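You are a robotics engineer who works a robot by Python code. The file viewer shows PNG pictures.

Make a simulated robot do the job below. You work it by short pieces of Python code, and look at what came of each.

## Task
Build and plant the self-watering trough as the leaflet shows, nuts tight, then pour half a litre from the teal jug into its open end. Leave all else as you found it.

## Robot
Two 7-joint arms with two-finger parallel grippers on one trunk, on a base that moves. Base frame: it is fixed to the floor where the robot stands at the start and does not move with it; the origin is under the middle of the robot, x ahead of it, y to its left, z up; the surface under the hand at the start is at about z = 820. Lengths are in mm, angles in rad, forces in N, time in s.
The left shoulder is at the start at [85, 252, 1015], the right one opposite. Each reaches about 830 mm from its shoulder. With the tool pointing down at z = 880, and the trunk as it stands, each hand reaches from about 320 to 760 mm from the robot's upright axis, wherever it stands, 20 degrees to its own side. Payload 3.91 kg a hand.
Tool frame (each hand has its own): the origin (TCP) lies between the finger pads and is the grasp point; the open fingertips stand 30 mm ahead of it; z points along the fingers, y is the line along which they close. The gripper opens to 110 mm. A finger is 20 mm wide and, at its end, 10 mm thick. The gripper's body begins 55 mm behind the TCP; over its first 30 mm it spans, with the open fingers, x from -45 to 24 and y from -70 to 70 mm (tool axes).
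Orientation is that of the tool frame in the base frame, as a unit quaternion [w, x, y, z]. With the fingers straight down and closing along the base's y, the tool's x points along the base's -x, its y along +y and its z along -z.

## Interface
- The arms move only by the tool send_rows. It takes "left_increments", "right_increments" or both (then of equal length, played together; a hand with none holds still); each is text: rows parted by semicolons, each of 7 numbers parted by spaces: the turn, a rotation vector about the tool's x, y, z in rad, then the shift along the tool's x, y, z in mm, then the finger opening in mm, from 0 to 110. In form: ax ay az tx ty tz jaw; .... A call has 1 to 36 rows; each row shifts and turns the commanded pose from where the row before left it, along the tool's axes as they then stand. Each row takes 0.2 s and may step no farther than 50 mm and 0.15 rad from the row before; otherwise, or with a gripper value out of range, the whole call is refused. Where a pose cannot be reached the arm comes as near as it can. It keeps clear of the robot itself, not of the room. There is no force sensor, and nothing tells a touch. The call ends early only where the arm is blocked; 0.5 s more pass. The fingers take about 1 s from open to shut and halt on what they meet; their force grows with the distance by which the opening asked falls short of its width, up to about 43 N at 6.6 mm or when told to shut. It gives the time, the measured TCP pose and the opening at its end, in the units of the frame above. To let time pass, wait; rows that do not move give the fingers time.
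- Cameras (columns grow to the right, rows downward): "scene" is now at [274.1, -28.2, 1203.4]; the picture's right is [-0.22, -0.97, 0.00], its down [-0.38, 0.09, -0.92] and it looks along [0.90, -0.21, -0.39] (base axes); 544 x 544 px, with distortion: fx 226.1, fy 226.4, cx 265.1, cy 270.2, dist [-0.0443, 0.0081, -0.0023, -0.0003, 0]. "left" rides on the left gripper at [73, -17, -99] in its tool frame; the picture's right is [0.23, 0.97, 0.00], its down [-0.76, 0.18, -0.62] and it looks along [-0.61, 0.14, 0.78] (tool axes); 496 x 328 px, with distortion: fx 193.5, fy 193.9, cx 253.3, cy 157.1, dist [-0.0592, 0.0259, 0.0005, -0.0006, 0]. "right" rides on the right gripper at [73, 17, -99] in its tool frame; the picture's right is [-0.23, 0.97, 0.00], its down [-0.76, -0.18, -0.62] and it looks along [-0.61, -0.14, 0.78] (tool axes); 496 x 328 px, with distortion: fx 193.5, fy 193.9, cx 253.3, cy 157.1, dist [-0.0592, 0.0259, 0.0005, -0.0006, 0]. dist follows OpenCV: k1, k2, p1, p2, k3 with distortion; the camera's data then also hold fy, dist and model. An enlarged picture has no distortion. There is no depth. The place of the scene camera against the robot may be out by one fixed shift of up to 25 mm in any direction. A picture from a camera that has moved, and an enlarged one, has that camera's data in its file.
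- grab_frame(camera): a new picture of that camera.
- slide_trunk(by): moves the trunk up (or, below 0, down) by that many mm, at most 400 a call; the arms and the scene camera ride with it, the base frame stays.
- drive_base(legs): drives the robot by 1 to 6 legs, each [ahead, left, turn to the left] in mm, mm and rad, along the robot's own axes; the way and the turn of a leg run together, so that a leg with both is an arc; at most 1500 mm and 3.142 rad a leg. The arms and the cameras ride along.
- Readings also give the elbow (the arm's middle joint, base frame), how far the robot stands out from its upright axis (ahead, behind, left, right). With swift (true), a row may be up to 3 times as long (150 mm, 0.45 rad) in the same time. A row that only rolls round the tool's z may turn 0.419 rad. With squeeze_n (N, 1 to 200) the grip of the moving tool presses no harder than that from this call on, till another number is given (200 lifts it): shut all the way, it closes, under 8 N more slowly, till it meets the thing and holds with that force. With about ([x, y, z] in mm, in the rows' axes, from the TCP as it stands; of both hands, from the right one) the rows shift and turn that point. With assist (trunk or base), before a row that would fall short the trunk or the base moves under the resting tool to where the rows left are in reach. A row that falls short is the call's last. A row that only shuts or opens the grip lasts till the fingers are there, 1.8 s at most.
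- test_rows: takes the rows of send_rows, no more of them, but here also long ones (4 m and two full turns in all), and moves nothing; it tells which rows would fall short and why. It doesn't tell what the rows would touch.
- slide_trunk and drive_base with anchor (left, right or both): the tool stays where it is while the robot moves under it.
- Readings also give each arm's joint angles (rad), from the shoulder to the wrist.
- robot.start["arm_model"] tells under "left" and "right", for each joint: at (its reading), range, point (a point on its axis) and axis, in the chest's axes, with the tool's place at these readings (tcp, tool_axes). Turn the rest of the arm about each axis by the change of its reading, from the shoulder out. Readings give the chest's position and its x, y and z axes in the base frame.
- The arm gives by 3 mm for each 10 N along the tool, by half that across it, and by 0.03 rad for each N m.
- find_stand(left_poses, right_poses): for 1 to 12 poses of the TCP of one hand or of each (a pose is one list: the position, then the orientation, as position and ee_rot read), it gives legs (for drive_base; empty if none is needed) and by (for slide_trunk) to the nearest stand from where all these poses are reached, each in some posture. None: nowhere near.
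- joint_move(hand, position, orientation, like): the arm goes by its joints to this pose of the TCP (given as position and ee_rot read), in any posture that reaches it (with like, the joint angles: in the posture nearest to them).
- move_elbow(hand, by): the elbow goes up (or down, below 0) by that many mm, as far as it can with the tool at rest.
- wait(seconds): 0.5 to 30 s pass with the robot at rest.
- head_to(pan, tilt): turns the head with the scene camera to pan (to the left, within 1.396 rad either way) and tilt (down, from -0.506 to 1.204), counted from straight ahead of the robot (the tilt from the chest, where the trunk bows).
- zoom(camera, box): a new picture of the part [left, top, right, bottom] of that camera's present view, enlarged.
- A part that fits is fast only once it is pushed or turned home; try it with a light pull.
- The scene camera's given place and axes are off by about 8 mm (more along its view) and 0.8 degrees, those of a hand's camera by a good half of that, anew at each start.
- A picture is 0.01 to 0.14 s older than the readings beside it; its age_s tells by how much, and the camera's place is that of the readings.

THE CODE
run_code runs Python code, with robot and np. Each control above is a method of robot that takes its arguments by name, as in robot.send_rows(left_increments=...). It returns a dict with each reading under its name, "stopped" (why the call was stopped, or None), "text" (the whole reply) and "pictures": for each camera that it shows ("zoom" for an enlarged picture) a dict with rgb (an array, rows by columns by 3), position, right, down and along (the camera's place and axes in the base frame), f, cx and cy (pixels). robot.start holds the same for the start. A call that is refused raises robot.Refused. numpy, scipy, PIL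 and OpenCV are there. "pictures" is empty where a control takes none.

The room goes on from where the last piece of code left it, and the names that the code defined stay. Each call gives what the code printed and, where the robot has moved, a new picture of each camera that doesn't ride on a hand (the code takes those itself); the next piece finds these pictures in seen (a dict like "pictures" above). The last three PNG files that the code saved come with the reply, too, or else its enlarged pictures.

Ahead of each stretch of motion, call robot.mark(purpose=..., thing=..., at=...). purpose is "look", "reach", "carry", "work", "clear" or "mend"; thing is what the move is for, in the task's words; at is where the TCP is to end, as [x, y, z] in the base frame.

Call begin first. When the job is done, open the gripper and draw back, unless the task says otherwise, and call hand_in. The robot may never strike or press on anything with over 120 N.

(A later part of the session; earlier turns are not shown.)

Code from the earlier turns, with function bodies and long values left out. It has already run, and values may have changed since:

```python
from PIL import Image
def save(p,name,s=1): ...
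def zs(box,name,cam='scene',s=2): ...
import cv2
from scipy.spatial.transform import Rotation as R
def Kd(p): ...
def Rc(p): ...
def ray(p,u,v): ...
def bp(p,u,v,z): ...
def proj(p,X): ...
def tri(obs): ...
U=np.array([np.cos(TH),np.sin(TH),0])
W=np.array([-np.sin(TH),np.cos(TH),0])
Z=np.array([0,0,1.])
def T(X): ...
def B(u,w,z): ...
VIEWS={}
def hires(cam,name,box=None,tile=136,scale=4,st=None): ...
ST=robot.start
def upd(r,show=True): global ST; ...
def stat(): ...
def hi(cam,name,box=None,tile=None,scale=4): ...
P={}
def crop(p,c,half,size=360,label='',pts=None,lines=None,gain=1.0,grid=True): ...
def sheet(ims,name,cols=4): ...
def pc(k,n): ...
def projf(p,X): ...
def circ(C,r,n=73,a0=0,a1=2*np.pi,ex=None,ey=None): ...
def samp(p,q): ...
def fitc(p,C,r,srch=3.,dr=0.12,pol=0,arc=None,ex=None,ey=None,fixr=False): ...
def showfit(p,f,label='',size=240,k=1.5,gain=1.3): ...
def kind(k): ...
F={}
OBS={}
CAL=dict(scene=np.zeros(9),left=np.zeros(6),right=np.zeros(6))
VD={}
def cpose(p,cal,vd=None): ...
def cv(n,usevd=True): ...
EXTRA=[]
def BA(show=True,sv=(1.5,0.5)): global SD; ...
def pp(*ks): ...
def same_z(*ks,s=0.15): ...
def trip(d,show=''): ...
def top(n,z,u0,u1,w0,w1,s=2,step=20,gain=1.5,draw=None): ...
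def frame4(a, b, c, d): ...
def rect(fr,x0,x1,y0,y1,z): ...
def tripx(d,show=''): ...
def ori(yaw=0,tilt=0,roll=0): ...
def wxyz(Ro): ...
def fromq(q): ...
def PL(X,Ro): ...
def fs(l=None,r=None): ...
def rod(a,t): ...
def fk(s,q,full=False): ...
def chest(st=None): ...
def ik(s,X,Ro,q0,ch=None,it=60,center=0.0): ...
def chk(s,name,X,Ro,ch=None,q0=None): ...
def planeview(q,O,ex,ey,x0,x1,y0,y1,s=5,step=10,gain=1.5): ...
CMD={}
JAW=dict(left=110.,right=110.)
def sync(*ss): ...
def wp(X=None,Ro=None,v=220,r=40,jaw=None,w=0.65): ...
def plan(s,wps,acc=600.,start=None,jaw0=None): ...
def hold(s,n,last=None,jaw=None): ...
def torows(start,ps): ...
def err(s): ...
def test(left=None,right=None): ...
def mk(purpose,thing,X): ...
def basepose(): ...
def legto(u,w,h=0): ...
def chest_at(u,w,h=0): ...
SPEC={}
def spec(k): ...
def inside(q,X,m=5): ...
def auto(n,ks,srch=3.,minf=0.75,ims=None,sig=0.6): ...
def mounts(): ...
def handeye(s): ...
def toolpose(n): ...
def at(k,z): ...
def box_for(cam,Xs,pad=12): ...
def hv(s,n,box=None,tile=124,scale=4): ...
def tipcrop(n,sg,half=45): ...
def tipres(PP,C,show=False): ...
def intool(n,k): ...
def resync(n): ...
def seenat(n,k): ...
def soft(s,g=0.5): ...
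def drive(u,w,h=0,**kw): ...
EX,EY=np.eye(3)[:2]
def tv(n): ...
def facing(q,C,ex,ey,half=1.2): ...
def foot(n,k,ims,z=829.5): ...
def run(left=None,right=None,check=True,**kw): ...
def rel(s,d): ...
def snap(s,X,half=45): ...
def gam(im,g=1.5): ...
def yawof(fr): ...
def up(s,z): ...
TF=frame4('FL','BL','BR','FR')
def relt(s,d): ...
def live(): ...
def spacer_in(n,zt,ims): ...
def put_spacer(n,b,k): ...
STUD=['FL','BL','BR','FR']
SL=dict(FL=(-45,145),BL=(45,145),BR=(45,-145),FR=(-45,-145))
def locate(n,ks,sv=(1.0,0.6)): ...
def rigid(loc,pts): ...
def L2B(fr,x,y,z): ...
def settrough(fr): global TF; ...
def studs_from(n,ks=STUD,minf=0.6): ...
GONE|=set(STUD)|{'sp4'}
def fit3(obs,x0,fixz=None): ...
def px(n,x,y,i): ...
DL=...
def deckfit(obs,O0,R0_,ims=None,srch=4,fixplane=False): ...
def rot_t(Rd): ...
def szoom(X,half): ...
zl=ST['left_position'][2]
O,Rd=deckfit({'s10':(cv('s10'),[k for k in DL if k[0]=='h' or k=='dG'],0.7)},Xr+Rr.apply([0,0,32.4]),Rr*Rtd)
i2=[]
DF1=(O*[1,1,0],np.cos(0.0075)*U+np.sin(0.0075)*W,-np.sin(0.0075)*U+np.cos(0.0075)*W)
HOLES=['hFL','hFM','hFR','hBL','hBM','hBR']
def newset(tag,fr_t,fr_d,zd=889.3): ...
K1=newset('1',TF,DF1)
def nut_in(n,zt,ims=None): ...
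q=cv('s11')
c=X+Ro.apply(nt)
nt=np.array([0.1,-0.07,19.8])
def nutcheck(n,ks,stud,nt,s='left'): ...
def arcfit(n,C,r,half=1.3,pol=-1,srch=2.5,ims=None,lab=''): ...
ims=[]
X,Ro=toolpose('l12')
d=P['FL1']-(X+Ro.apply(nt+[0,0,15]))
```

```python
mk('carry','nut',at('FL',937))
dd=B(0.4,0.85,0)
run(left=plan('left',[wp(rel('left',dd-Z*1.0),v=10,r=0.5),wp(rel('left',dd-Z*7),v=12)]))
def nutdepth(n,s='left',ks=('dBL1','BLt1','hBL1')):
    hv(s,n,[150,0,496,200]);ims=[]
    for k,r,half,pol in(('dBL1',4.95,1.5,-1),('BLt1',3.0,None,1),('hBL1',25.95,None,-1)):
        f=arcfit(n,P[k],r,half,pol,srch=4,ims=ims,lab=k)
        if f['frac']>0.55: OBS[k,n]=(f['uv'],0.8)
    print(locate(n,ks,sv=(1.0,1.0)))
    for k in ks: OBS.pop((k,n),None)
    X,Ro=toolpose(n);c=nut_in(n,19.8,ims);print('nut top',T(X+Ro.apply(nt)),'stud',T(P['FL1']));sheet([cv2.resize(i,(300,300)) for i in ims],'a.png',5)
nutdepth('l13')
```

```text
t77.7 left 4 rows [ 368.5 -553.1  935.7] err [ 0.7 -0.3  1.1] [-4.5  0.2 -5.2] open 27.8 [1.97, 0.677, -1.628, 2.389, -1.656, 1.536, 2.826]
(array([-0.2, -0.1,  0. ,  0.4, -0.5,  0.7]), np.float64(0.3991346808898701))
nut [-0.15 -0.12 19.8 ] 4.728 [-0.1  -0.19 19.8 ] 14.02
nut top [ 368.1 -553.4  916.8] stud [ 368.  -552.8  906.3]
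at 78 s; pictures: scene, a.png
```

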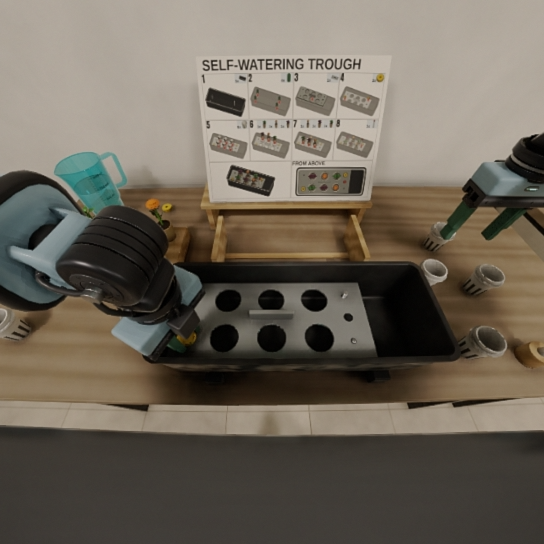

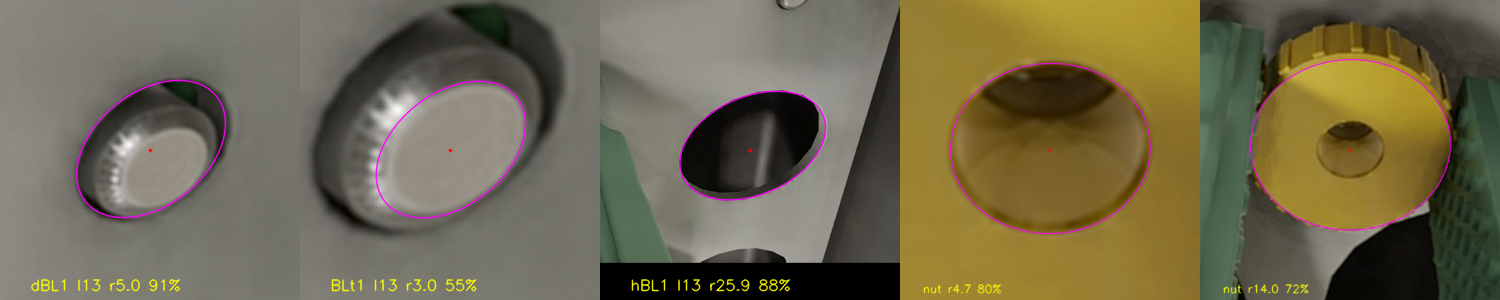

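```python
def roll(s,ang,step=0.36,jaw=None,start=None):
    X,Ro,j=start or (*CMD[s],JAW[s]);j=j if jaw is None else jaw
    n=int(np.ceil(abs(ang)/step+1));w=np.ones(n);w[0]=w[-1]=0.5;a=np.cumsum(w)/w.sum()*ang
    return [(X,Ro*R.from_rotvec([0,0,t]),j) for t in a]
mk('work','nut',at('FL',932))
pl=plan('left',[wp(rel('left',-Z*2.5),v=12)])
pl+=roll('left',5.65,0.3,start=pl[-1])
run(left=pl)
hv('left','l14',[0,0,496,200]);save(VIEWS['l14'],'a.png',.7)
def nutzoom(s='left',name='b.png'):
    z=robot.zoom(camera=s,box=[221,98,301,151] if s=='left' else [205,98,285,151])['pictures']['zoom'];save(z,name,2);return z
nutzoom()
```

```text
t82.6 left 22 rows [ 367.7 -552.6  933.5] err [-0.2  0.3  1.4] [-5.5  3.1  0.7] open 27.8 [2.093, 0.665, -1.775, 2.384, -1.635, 1.412, -2.817]
at 83 s; pictures: scene, a.png, b.png
```

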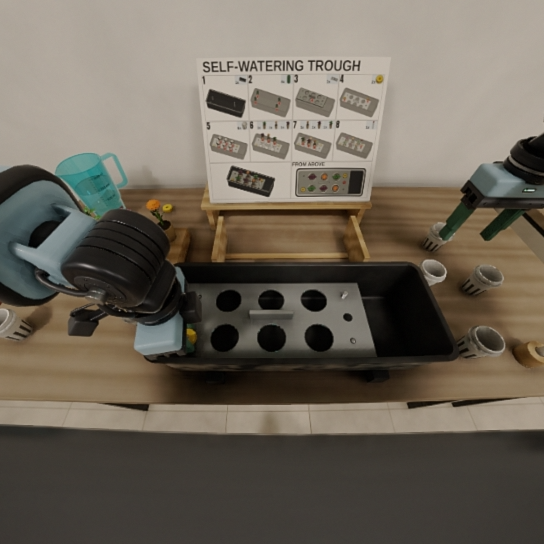

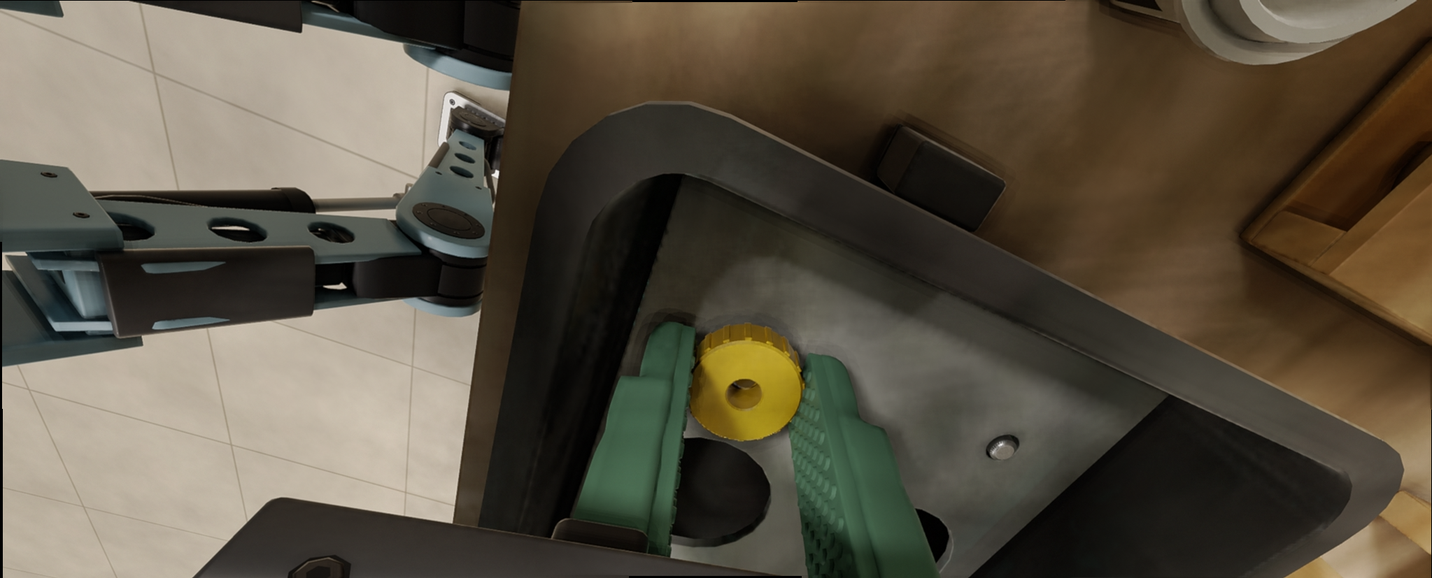

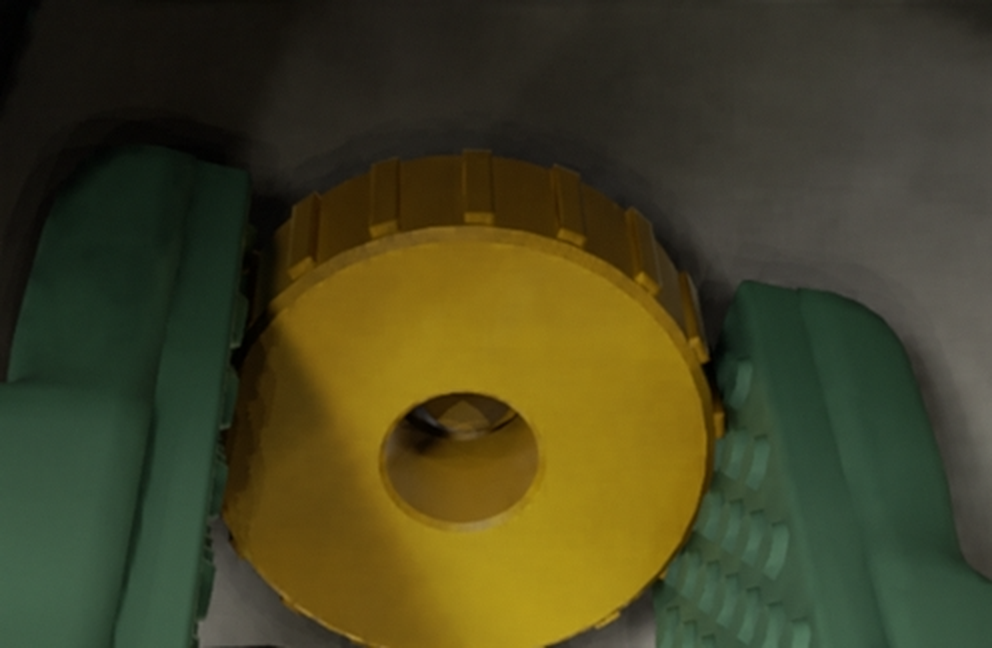

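```python
def fkz(s):
    co,cR=chest();x,Rm,pts,axs=fk(s,ST[s+'_joint angles'],True);return np.array(ST[s+'_elbow'])+cR@(x-pts[3])
print(T(fkz('left')))
mk('work','nut',at('FL',931))
run(left=plan('left',[wp(rel('left',-Z*2.5),v=12)]));print(T(fkz('left')))
nutzoom()
```

```text
[ 367.7 -552.9  933.1]
t83.2 left 2 rows [ 367.7 -552.9  930. ] err [-0.2 -0.1  0.4] [-5.5  3.1  1.8] open 27.8 [2.086, 0.665, -1.78, 2.384, -1.646, 1.41, -2.813]
[ 366.  -554.6  931. ]
at 83 s; pictures: scene, b.png
```

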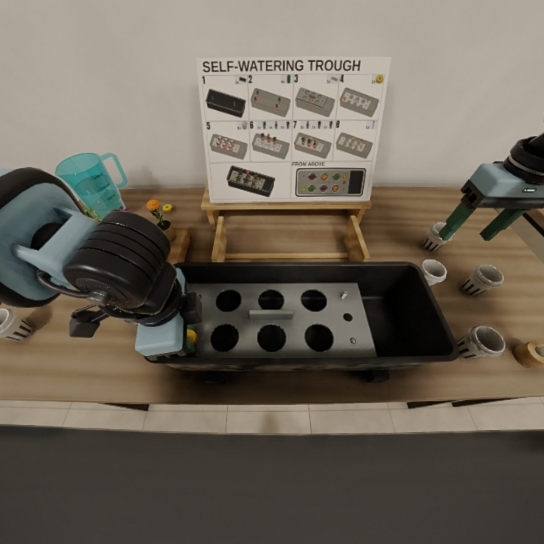

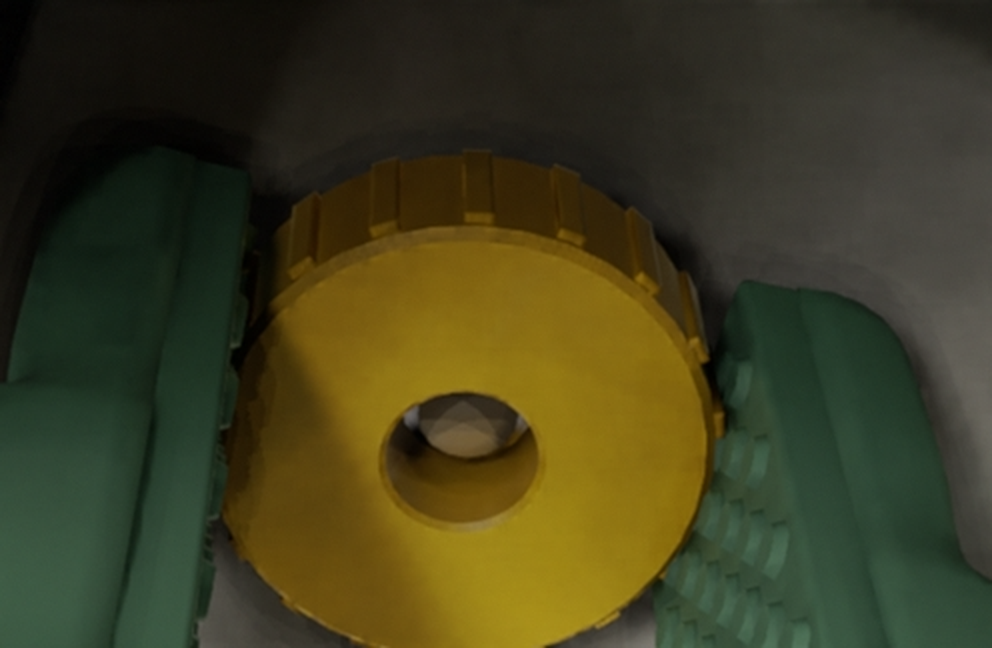

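```python
def studdepth(s='left',zt=19.8,name='b.png',rng=(-3,12)):
    z=robot.zoom(camera=s,box=[221,98,301,151] if s=='left' else [205,98,285,151])['pictures']['zoom'];z['cam']=s;z['st']=ST
    q=tv(z);Ls=[(projf(q,circ([0.1,-0.07,zt],4.4,ex=EX,ey=EY)),(255,0,255))]
    pts=[projf(q,np.array([0.1-3,-0.07,zt+d])) for d in range(-2,11,2)]
    im=crop(q,projf(q,np.array([0,0,zt])),62,620,'dots: depth -2,0,..10',lines=Ls,pts=[(np.array(pts),(0,255,255))],gain=1.5,grid=False)
    sheet([im,crop(q,projf(q,np.array([4,0,zt+2])),170,620,gain=1.5,grid=False)],name)
studdepth(name='a.png')
mk('work','nut',at('FL',927))
run(left=plan('left',[wp(rel('left',-Z*4.5),v=12)]))
studdepth()
```

```text
t83.9 left 2 rows [ 367.9 -553.6  927.5] err [ 0.1 -0.8  2.4] [-4.3 -1.2  0.7] open 27.8 [2.08, 0.663, -1.784, 2.382, -1.655, 1.412, -2.812]
at 84 s; pictures: scene, a.png, b.png
```

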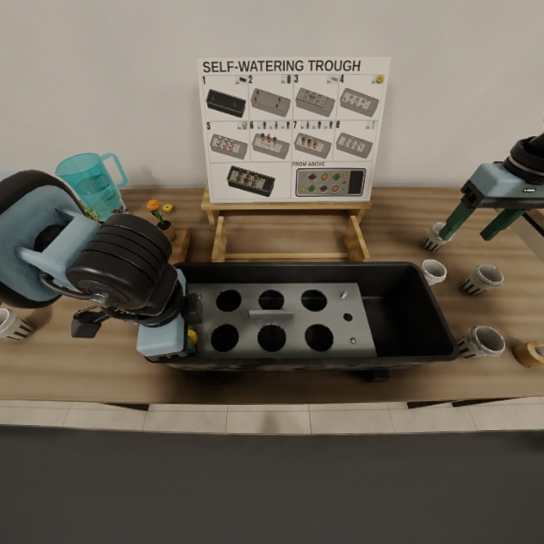

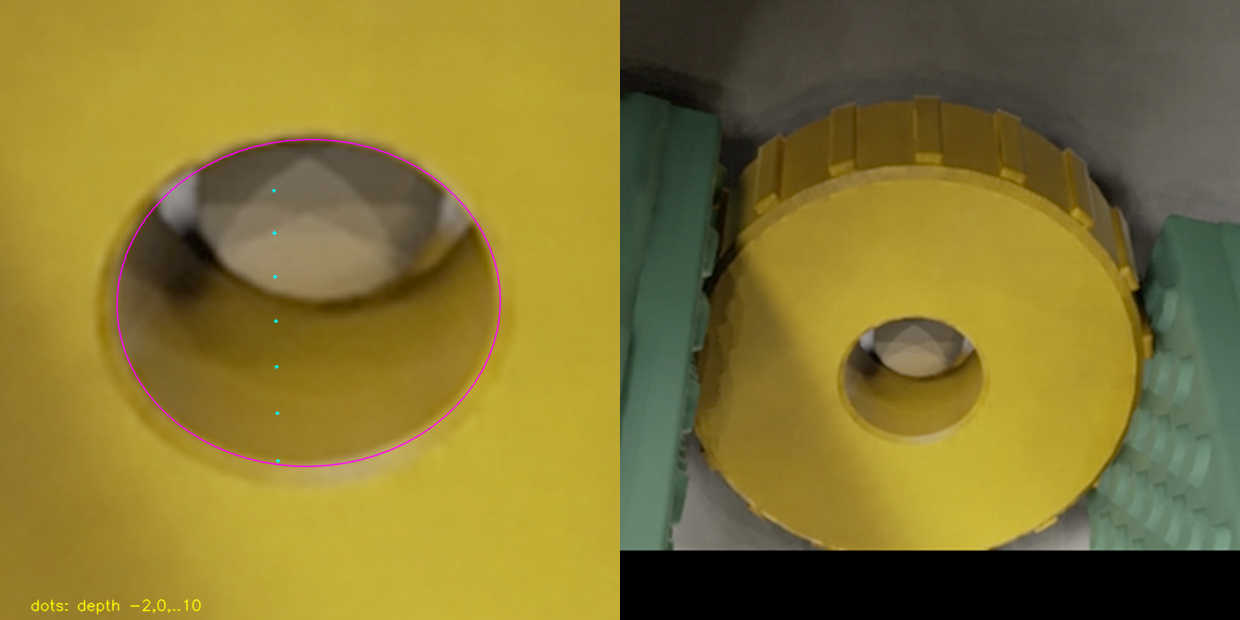

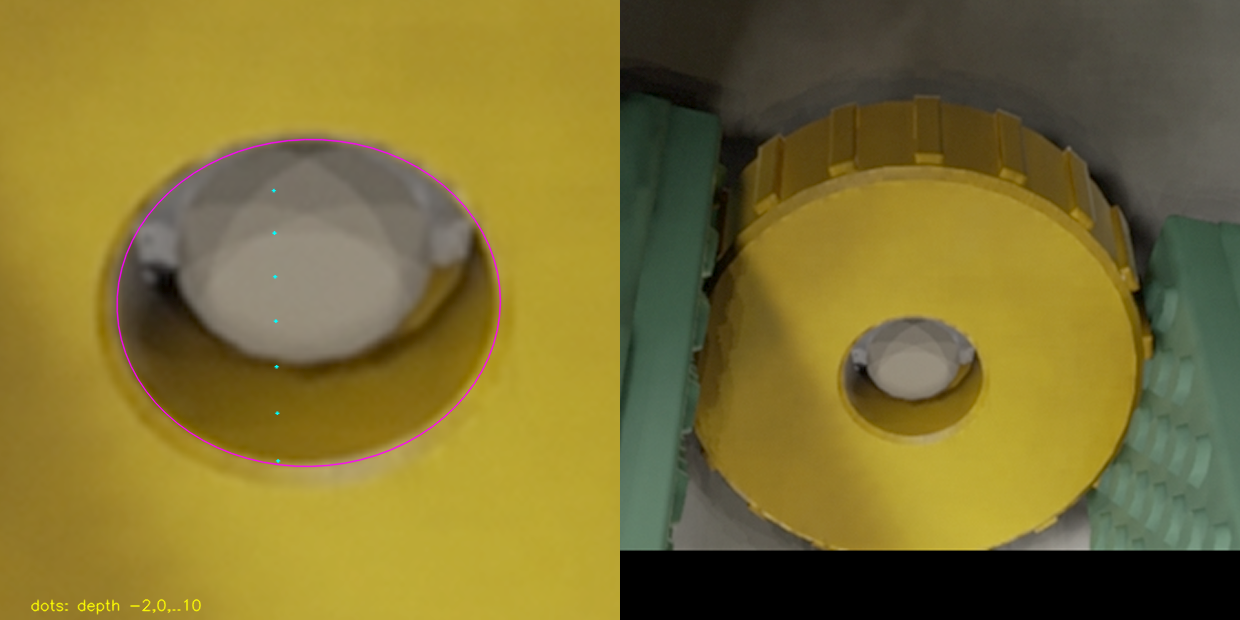

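```python
def stroke(s,push=0.,back=5.65,fwd=5.65,step=0.36):
    pl=hold(s,1,jaw=38)
    pl+=roll(s,-back,0.41,start=pl[-1])
    pl+=hold(s,1,pl[-1],jaw=0)
    if push: X,Ro,j=pl[-1];pl+=[(X-Z*push,Ro,j)]
    pl+=roll(s,fwd,step,start=pl[-1])
    return run(**{s:pl},check=False)
mk('work','nut',at('FL',925))
stroke('left',push=1.5)
studdepth(zt=18.2)
```

```text
t92.2 left 35 rows [ 366.3 -553.   924.6] err [-1.5 -0.2  1. ] [-1.5 -1.4 -5.5] open 27.7 [2.087, 0.66, -1.792, 2.384, -1.658, 1.407, -2.815]
at 92 s; pictures: scene, b.png
```

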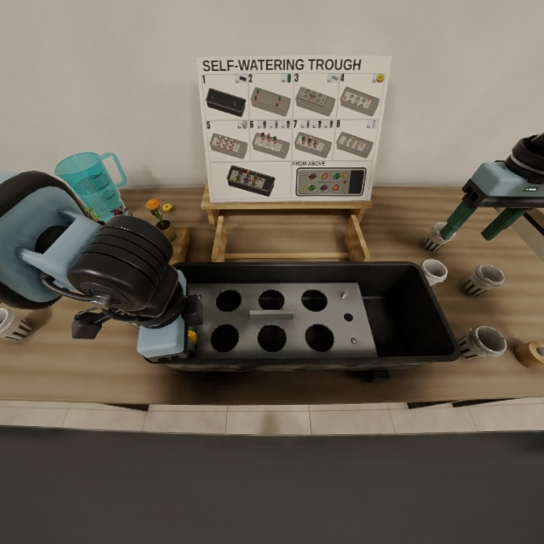

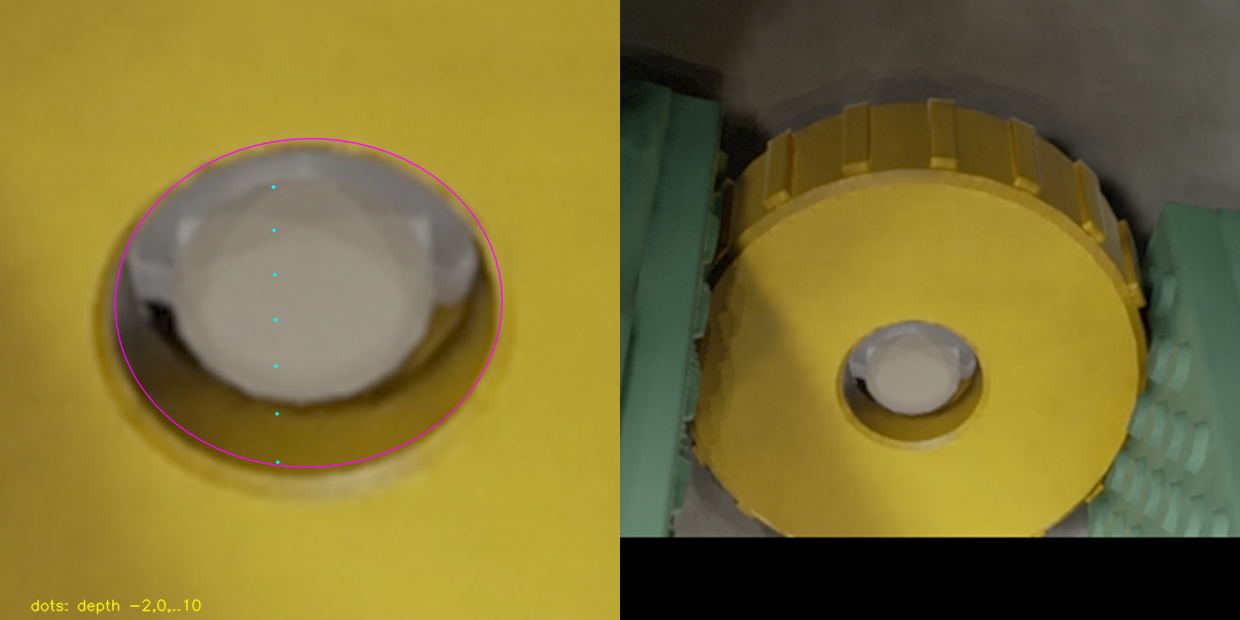

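```python
mk('work','nut',at('FL',924))
stroke('left',push=0.5)
def studdepth(s='left',name='b.png',zt=18.):
    z=robot.zoom(camera=s,box=[221,102,301,155])['pictures']['zoom'];z['cam']=s;z['st']=ST
    q=tv(z);g=fitc(q,[0,0,zt],14.3,srch=3,dr=.03,pol=0,ex=EX,ey=EY);f=fitc(q,g['C'],3.0,srch=3,dr=.05,pol=0,ex=EX,ey=EY)
    # depth of the stud's top under the nut's top, from the parallax along the camera's direction
    d=(q['position']-g['C']);h=np.hypot(*d[:2]);dep=((f['C']-g['C'])[:2]@d[:2]/h)*(-d[2])/h
    print('nut',g['C'],round(g['r'],2),'stud r',round(f['r'],2),'depth %.2f'%dep)
    sheet([showfit(q,f,size=520,k=3,gain=1.5),showfit(q,g,size=520,gain=1.5)],name);return z
Z3=studdepth()
```

```text
t100.4 left 35 rows [ 368.1 -552.9  923.2] err [ 0.3 -0.1  0.1] [ 1.2 -4.3  0.7] open 27.3 [2.087, 0.66, -1.789, 2.384, -1.658, 1.41, -2.808]
nut [ 0.3 -0.3 18. ] 14.51 stud r 3.03 depth -0.26
at 100 s; pictures: scene, b.png
```

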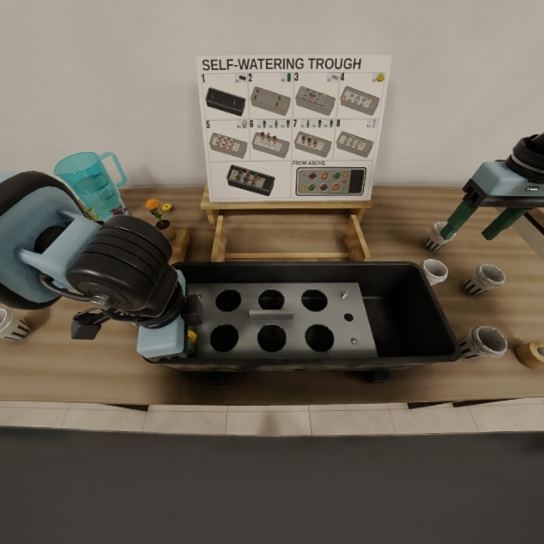

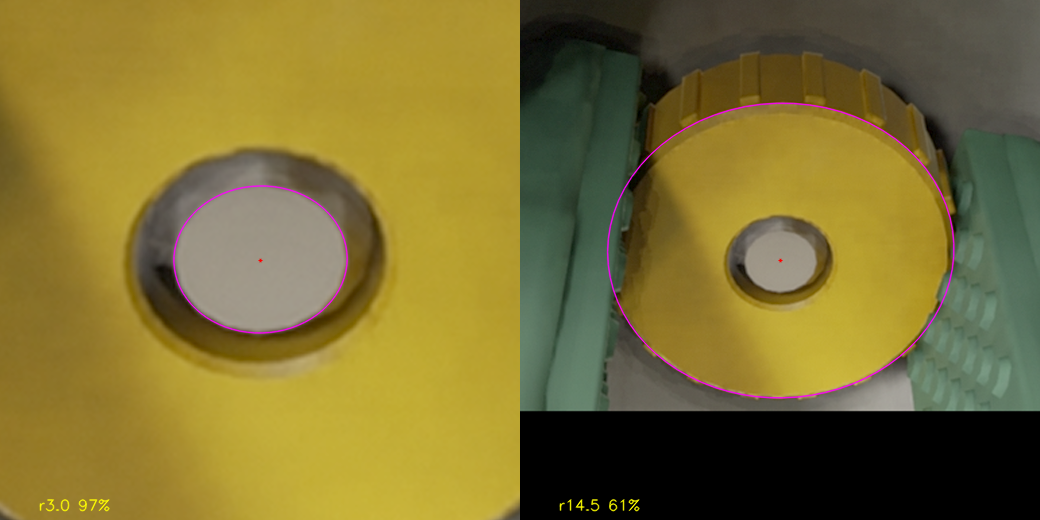

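```python
def ribs(s='left',zt=18.):
    z=robot.zoom(camera=s,box=[221,102,301,155])['pictures']['zoom'];z['cam']=s;z['st']=ST;q=tv(z)
    a=np.radians(np.arange(-55,55,0.5));X=np.stack([np.c_[14.7*np.cos(a),14.7*np.sin(a),np.full(len(a),zt+d)] for d in np.arange(3,9.1,0.5)])
    return samp(q,projf(q,X))[...,0],z
def regrip(s,back=5.65,push=0):
    pl=hold(s,1,jaw=38);pl+=roll(s,-back,0.41,start=pl[-1]);pl+=hold(s,1,pl[-1],jaw=0)
    if push: X,Ro,j=pl[-1];pl+=[(X-Z*push,Ro,j)]
    run(**{s:pl},check=False)
def strip(rs,name):
    o=[]
    for r_ in rs:
        r_=(r_-r_.min())/(r_.max()-r_.min()+1e-6);o+=[cv2.resize((r_*255).astype(np.uint8),(880,60)),np.zeros((4,880),np.uint8)]
    Image.fromarray(np.vstack(o)).save(name)
def turn_checked(s,total,seg):
    rs=[ribs(s)[0]];e0=err(s)[1][2];done=0
    while done<total-0.01:
        a=min(seg,total-done);run(**{s:roll(s,a,0.3)},check=False);done+=a;rs.append(ribs(s)[0]);lag=err(s)[1][2]-e0
        if lag>14: print('lag',lag);break
    strip(rs,'a.png');return done
mk('work','nut',at('FL',923))
regrip('left');dn=turn_checked('left',5.65,1.89);Z4=studdepth()
```

```text
t104.8 left 17 rows [ 368.2 -553.2  923.1] err [ 0.4 -0.4  0. ] [-2.8 -3.5  0.5] open 27.1 [1.92, 0.679, -1.609, 2.388, -1.698, 1.555, 2.827]
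t107.4 left 8 rows [ 367.8 -553.2  922.8] err [-0.  -0.4 -0.3] [-0.  -0.  -1.8] open 27.2 [1.957, 0.674, -1.672, 2.381, -1.696, 1.508, 0.937]
t110.1 left 8 rows [ 368.1 -553.2  923.4] err [ 0.3 -0.4  0.3] [ 5.7  2.6 -5.6] open 27.2 [2.047, 0.661, -1.74, 2.381, -1.658, 1.456, -0.946]
t112.2 left 8 rows [ 368.7 -554.4  924.9] err [ 0.9 -1.6  1.8] [-1.6 -4.2 -3.8] open 27.2 [2.08, 0.658, -1.791, 2.382, -1.667, 1.408, -2.813]
nut [ 0.6 -0.2 18. ] 14.47 stud r 3.06 depth -1.44
at 112 s; pictures: scene, a.png, b.png
```

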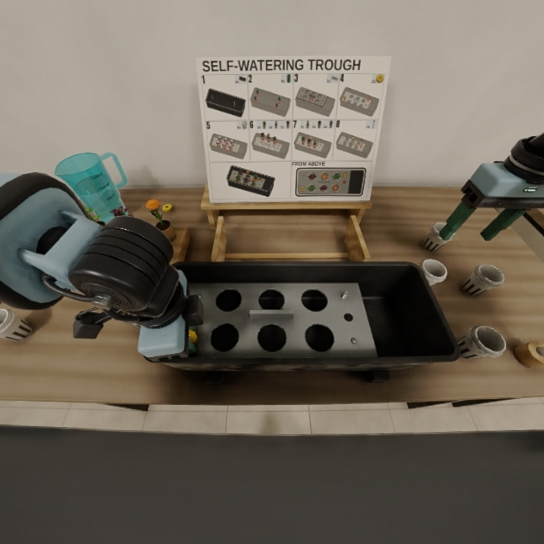

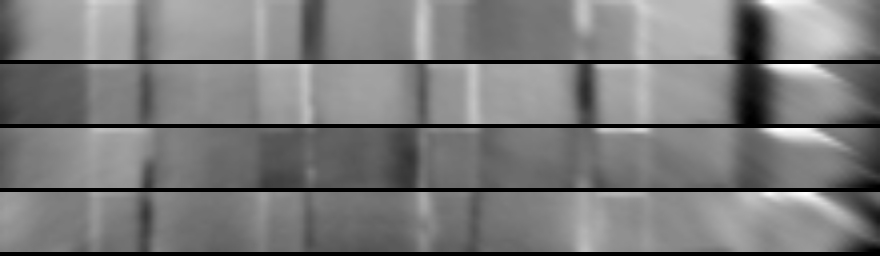

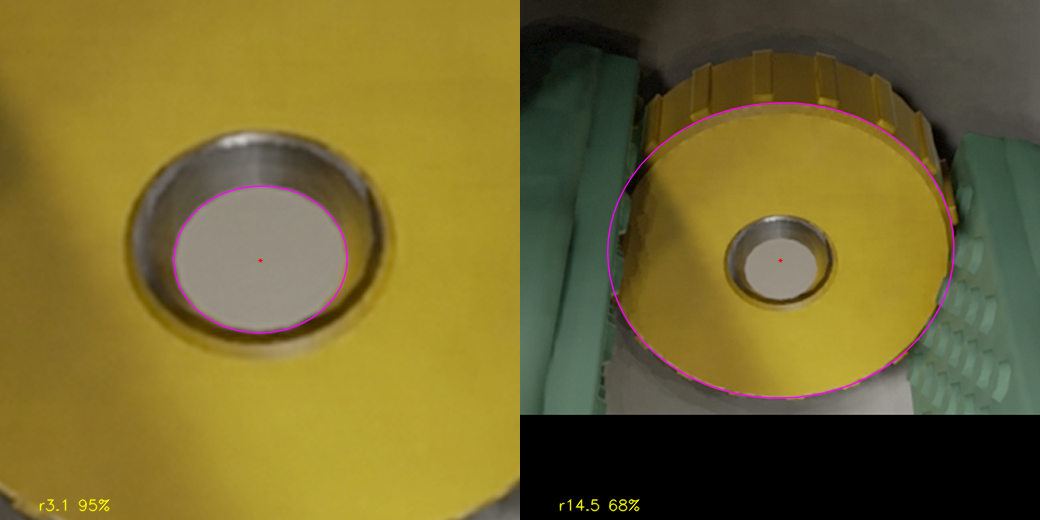

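```python
mk('work','nut',at('FL',923))
regrip('left');dn=turn_checked('left',5.65,1.89);Z5=studdepth()
```

```text
t117.3 left 17 rows [ 368.6 -553.9  926.4] err [ 0.8 -1.   3.3] [-5.3  2.   0.5] open 27.6 [1.897, 0.679, -1.602, 2.379, -1.703, 1.559, 2.819]
t119.5 left 8 rows [ 368.6 -554.1  926.1] err [ 0.7 -1.3  3. ] [-0.8  2.7 -1.8] open 27.6 [1.974, 0.675, -1.679, 2.381, -1.684, 1.501, 0.935]
t121.4 left 8 rows [ 368.4 -553.6  925.1] err [ 0.6 -0.8  2. ] [-0.  -0.  -5.6] open 27.6 [2.019, 0.667, -1.742, 2.375, -1.681, 1.45, -0.953]
t123.3 left 8 rows [ 368.  -555.4  924.1] err [ 0.2 -2.6  1. ] [-2.8  0.1 -3.8] open 27.6 [2.073, 0.654, -1.796, 2.377, -1.667, 1.403, -2.813]
nut [ 2.8 -0.8 18. ] 13.67 stud r 3.0 depth -1.73
at 123 s; pictures: scene, a.png, b.png
```

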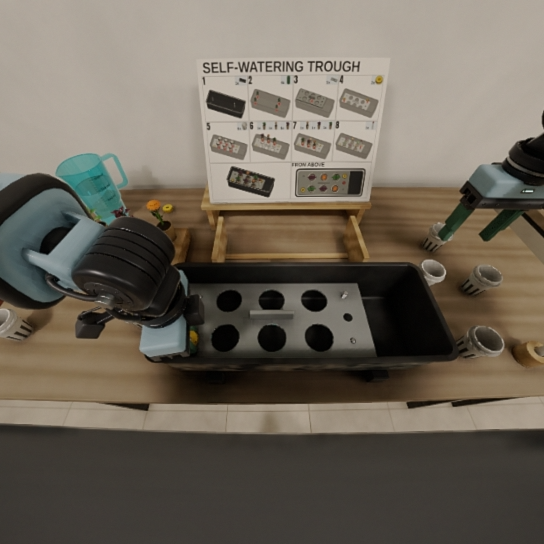

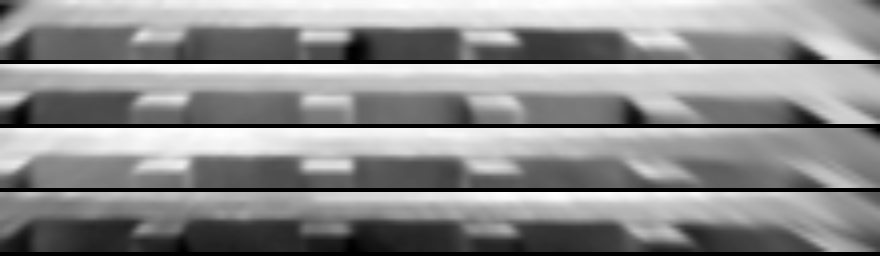

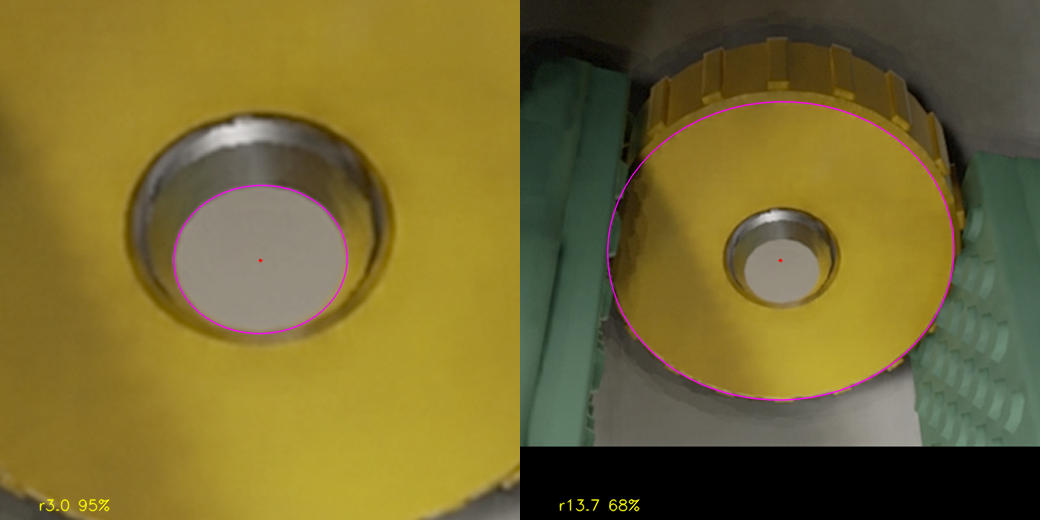

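```python
def studdepth(s='left',name='b.png',zt=20.):
    z=robot.zoom(camera=s,box=[221,98,301,151])['pictures']['zoom'];z['cam']=s;z['st']=ST
    q=tv(z);g=fitc(q,[0,0,zt],14.2,srch=4,dr=.04,pol=0,ex=EX,ey=EY);f=fitc(q,g['C'],3.0,srch=3,dr=.05,pol=0,ex=EX,ey=EY)
    b=fitc(q,g['C'],4.5,srch=1,pol=-1,ex=EX,ey=EY,arc=(-1.7,1.7),fixr=True)
    d=(q['position']-b['C']);h=np.hypot(*d[:2]);dep=((f['C']-b['C'])[:2]@d[:2]/h)*(-d[2])/h
    print('nut',b['C'],'stud r',round(f['r'],2),'depth %.2f'%dep)
    sheet([showfit(q,f,size=420,k=3,gain=1.5),showfit(q,b,size=420,k=2,gain=1.5),showfit(q,g,size=420,gain=1.5)],name);return z
studdepth(name='c.png')
mk('work','nut',at('FL',923))
regrip('left');dn=turn_checked('left',5.65,1.42);Z6=studdepth()
```

```text
nut [ 2.  -0.5 20. ] stud r 3.06 depth -2.50
t127.6 left 17 rows [ 368.9 -553.5  924.4] err [ 1.1 -0.7  1.3] [-2.8 -3.5  0.5] open 27.7 [1.897, 0.679, -1.614, 2.379, -1.716, 1.555, 2.822]
t129.6 left 6 rows [ 367.8 -552.6  922.2] err [ 0.   0.2 -0.9] [-1.9  0.6 -4.5] open 27.7 [1.958, 0.675, -1.665, 2.379, -1.691, 1.51, 1.403]
t131.4 left 6 rows [ 368.3 -553.2  922.5] err [ 0.5 -0.4 -0.6] [ 0.6  2.8 -3.8] open 27.7 [2.007, 0.67, -1.719, 2.379, -1.679, 1.47, -0.012]
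t132.9 left 6 rows [ 368.7 -554.   923. ] err [ 0.9 -1.2 -0.1] [0.3 2.  4.7] open 27.7 [2.072, 0.665, -1.758, 2.382, -1.653, 1.435, -1.419]
t134.4 left 6 rows [ 369.3 -553.1  923.5] err [ 1.4 -0.3  0.4] [-4.3 -1.2 22.3] open 28.0 [2.107, 0.665, -1.775, 2.389, -1.639, 1.417, -2.787]
lag 21.842761294065557
nut [ 0.1 -0.4 20. ] stud r 3.09 depth -3.36
at 134 s; pictures: scene, c.png, a.png, b.png
```

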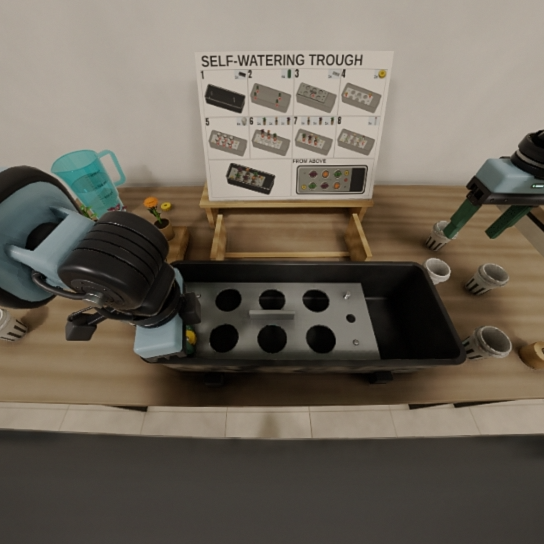

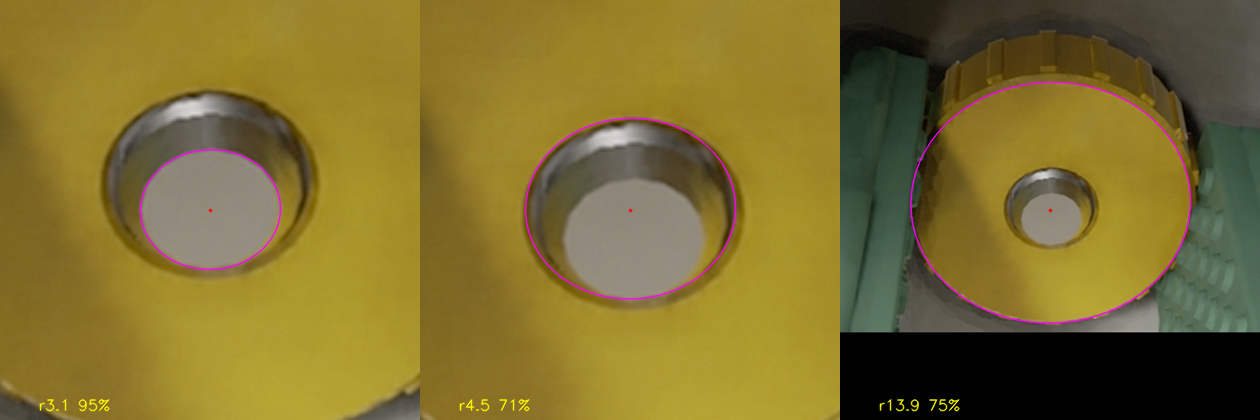

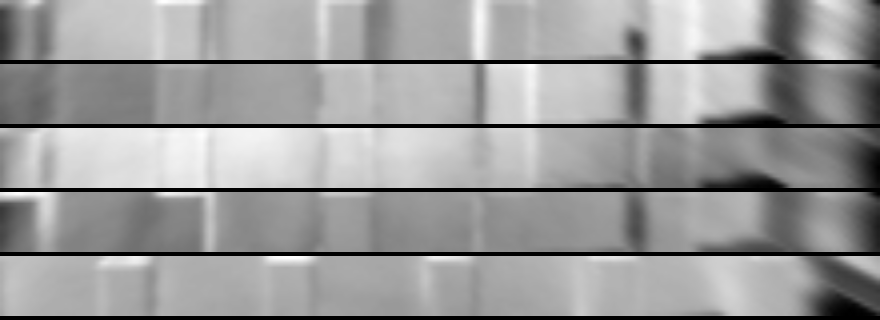

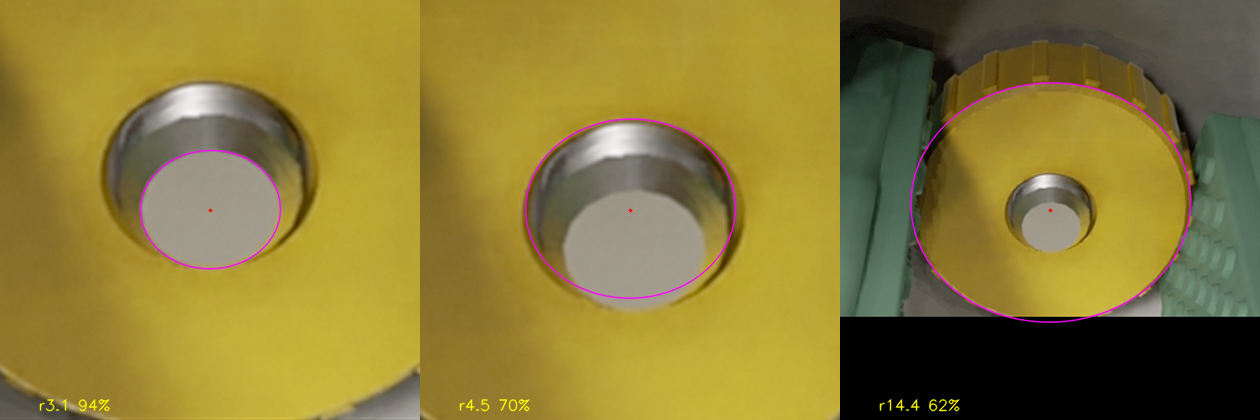

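```python
mk('clear','nut',up('left',1030))
run(left=hold('left',1,jaw=38),check=False);soft('left',0.6)
S2=(145,-665);(u0,w0),h0=basepose();sh=B(S2[0]-u0,S2[1]-w0,0)
mk('reach','nut',at('nut2',854))
run(left=plan('left',[wp(up('left',1030),ori(-55),r=30),wp(at('nut2',1030)-sh,ori(15),jaw=48,w=0.72)]))
hi('scene','s12',[100,230,544,380]);i2=[];auto('s12',live(),minf=0.8,ims=i2);print(locate('s12',live()))
auto('s12',['FL1','BR1','FR1','dG1'],minf=0.6,ims=i2,srch=4)
for k in['FL1','BR1','FR1','dG1']:
    if (k,'s12') in OBS: print(k,T(seenat('s12',k)));OBS.pop((k,'s12'))
sheet(i2,'b.png',8)
sheet([gam(szoom(L2B(TF,-20,145,890),35))],'a.png')
drive(*S2)
run(left=plan('left',[wp(at('nut2',885),ori(15))]))
hv('left','l15');i2=[];auto('l15',['nut2'],srch=5,ims=i2,minf=0.6);print('nut in tool',intool('l15','nut2'));save(VIEWS['l15'],'c.png',.6)
```

```text
t135.5 left 1 rows [ 367.5 -553.6  923. ] err [-0.4 -0.8 -0.1] [-2.8  0.1 -3.8] open 37.6 [2.107, 0.663, -1.773, 2.393, -1.639, 1.417, -2.81]
t138.8 left 14 rows [ 707.1 -391.4 1031.9] err [1.3 0.4 1.9] [-4.  -2.  -5.3] open 47.8 [2.171, 0.468, -1.709, 0.845, -1.415, 1.618, -2.513]
(array([-0.1, -0. ,  0.1, -0. , -0. ,  0. ]), np.float64(0.06307155398922731))
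FL1 [ 369.3 -553.4  906.3]
BR1 [ 458.  -843.2  906.5]
FR1 [ 368.4 -842.9  890.8]
dG1 [ 413.7 -843.6  889.3]
t 140.5 stop None base [ 144.4 -666.4] -0.0015 trunk [-417.0, 97.0] chest [ 188.1 -665.2 1163.8]
  left [ 810.8 -373.1 1032. ] [0.002, -0.256, 0.967, -0.003] 47.8 [2.171, 0.469, -1.709, 0.85, -1.417, 1.616, -2.512] elb [ 512.  -289.6 1201.9]
  right [  635.5 -1043.7  1015.2] [-0.002, -0.133, 0.991, 0.003] 72.0 [2.225, 1.124, -1.705, 1.768, 1.681, -1.613, 0.637] elb [  373.4 -1202.6  1189.8]
left (array([1.5, 2.8, 2. ]), array([-6. , -4. , -5.7]))
right (array([1.4, 1.7, 0.2]), array([6.5, 3.2, 5.3]))
t142.0 left 5 rows [ 810.1 -372.7  886.5] err [0.8 0.4 1.5] [-6.  -4.  -7.7] open 47.8 [1.939, 0.466, -1.731, 0.843, -1.487, 1.384, -2.513]
Traceback (most recent call last):
  File "code65", line 15, in <module>
    hv('left','l15');i2=[];auto('l15',['nut2'],srch=5,ims=i2,minf=0.6);print('nut in tool',intool('l15','nut2'));save(VIEWS['l15'],'c.png',.6)
                                                                                           ~~~~~~^^^^^^^^^^^^^^
  File "code30", line 19, in intool
    X,Ro=toolpose(n);q=cv(n);return Ro.inv().apply(bp(q,*OBS[k,n][0],P[k][2])-X)
                                                         ~~~^^^^^
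KeyError: ('nut2', 'l15')
at 142 s; pictures: scene, b.png, a.png
```

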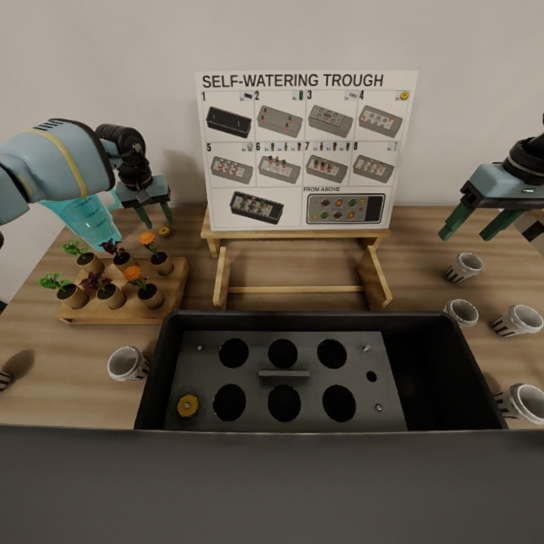

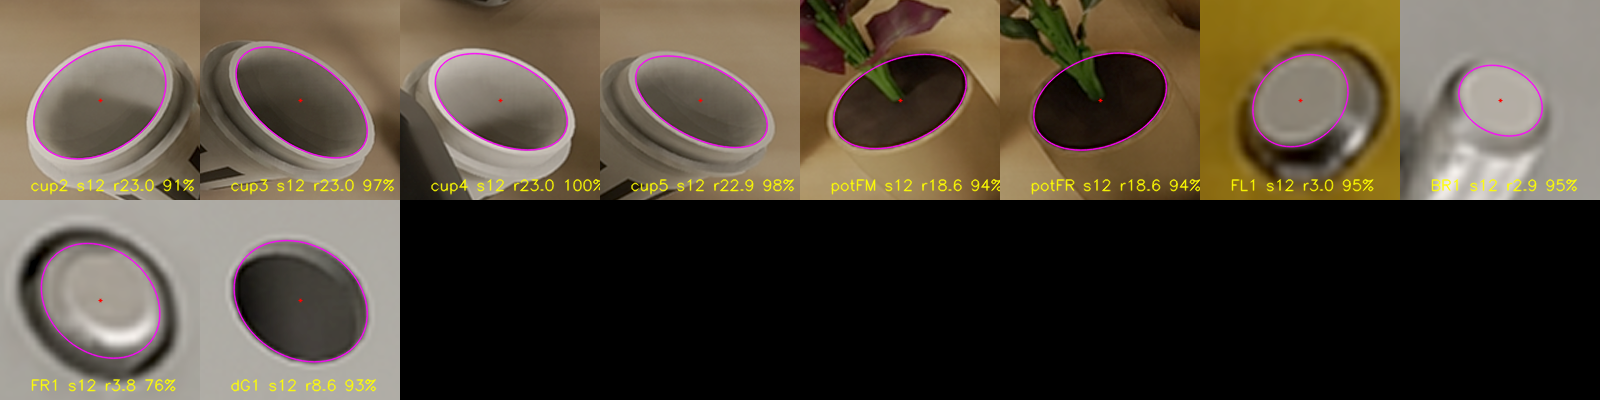

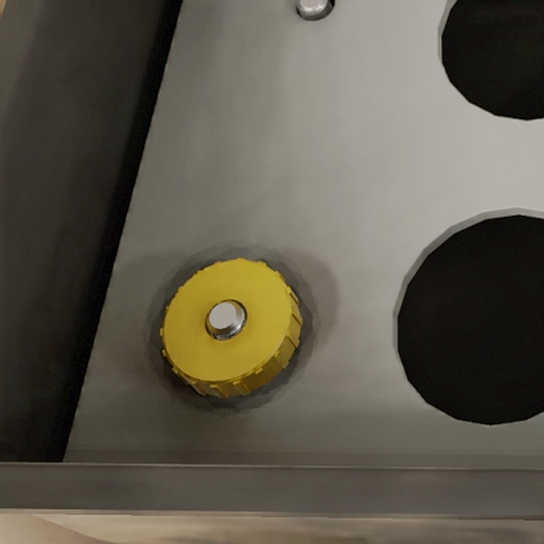

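```python
f=F['nut2','l15'];print(f['r'],f['frac']);q=cv('l15');g=fitc(q,f['C'],14.5,srch=2,dr=.03,pol=0)
X,Ro=toolpose('l15');print(Ro.inv().apply(f['C']-X),Ro.inv().apply(g['C']-X),g['r'])
sheet([showfit(q,f,size=400),showfit(q,g,size=400)],'a.png');save(VIEWS['l15'],'c.png',.6)
```

```text
4.333749264481443 0.5833333333333334
[ 0.9 -0.3 51.6] [ 0.9 -0.4 51.6] 14.518618643572328
at 142 s; pictures: a.png, c.png
```

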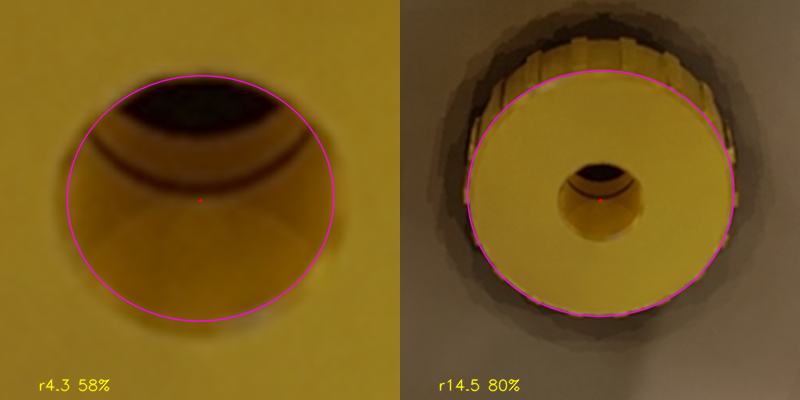

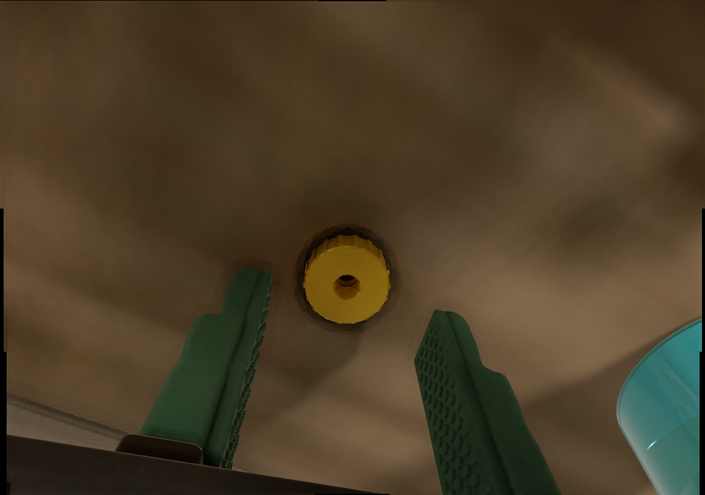

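```python
soft('left',0.7);GONE.add('nut2')
mk('reach','nut',at('nut2',854))
run(left=plan('left',[wp(relt('left',[0.9,-0.4,32.1]),ori(15),v=60)]))
hv('left','l16',[180,60,340,200]);q=tv('l16');g=fitc(q,[0,0,ST['left_position'][2]-834.7],14.5,srch=4,dr=.03,pol=0,ex=EX,ey=EY);print('nut in tool',g['C'],g['r'],g['frac'])
pl=plan('left',[wp(relt('left',[g['C'][0],g['C'][1],0]),v=15)]) if abs(g['C'][0])>0.7 else []
run(left=pl+hold('left',1,pl[-1] if pl else None,jaw=0),check=False);zl=ST['left_position'][2]
soft('left',0.5)
P['BR1']=B(458.0,-843.2,906.4);P['FL1']=B(369.3,-553.4,906.4);P['FR1']=B(368.4,-842.9,890.8);P['dG1']=B(413.7,-843.6,889.3)
S1=(40,-690);(u0,w0),h0=basepose();sh=B(u0-S1[0],w0-S1[1],0)
A_=up('left',1030);B_=at('BR1',1030)+sh
mk('carry','nut',at('BR1',928))
pl=plan('left',[wp(A_,ori(35),r=30,w=0.72),wp((A_+B_)/2,ori(140),r=30,w=0.72),wp(B_,ori(240),w=0.72)])
print(T(B_),test(pl))
np.set_printoptions(precision=2);chk('left','BR',at('BR1',928),ori(250),chest_at(*S1),[2,-0.2,-1.6,1.3,-1.6,1.5,2.7]);chk('left','B_',B_,ori(240),None,[2,-0.2,-1.6,1.3,-1.6,1.5,2.7]);np.set_printoptions(precision=1)
```

```text
t143.0 left 4 rows [ 809.5 -372.2  854.9] err [0.3 1.4 0.9] [ 6.  -2.   2.9] open 47.8 [1.887, 0.443, -1.738, 0.803, -1.503, 1.337, -2.517]
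nut in tool [ 0.2 -1.5 20.2] 14.54666594043172 0.7222222222222222
t143.8 left 1 rows [ 809.4 -372.1  855.2] err [0.2 1.5 1.2] [ 6.  -4.   2.9] open 27.5 [1.887, 0.443, -1.738, 0.803, -1.503, 1.337, -2.517]
[ 562.6 -819.6 1030. ] every row is in reach
l BR err 0 [ 1.96 -0.22 -1.64  1.32 -1.6   1.5   2.77] margin 0.18 j2 elbow [ 420. -538. 1140.]
l B_ err 0 [ 2.26 -0.22 -1.66  1.31 -1.3   1.5   2.56] margin 0.18 j2 elbow [ 516. -515. 1233.]
at 144 s; pictures: scene, 591_zoom.png, 592_zoom.png, 593_zoom.png
```

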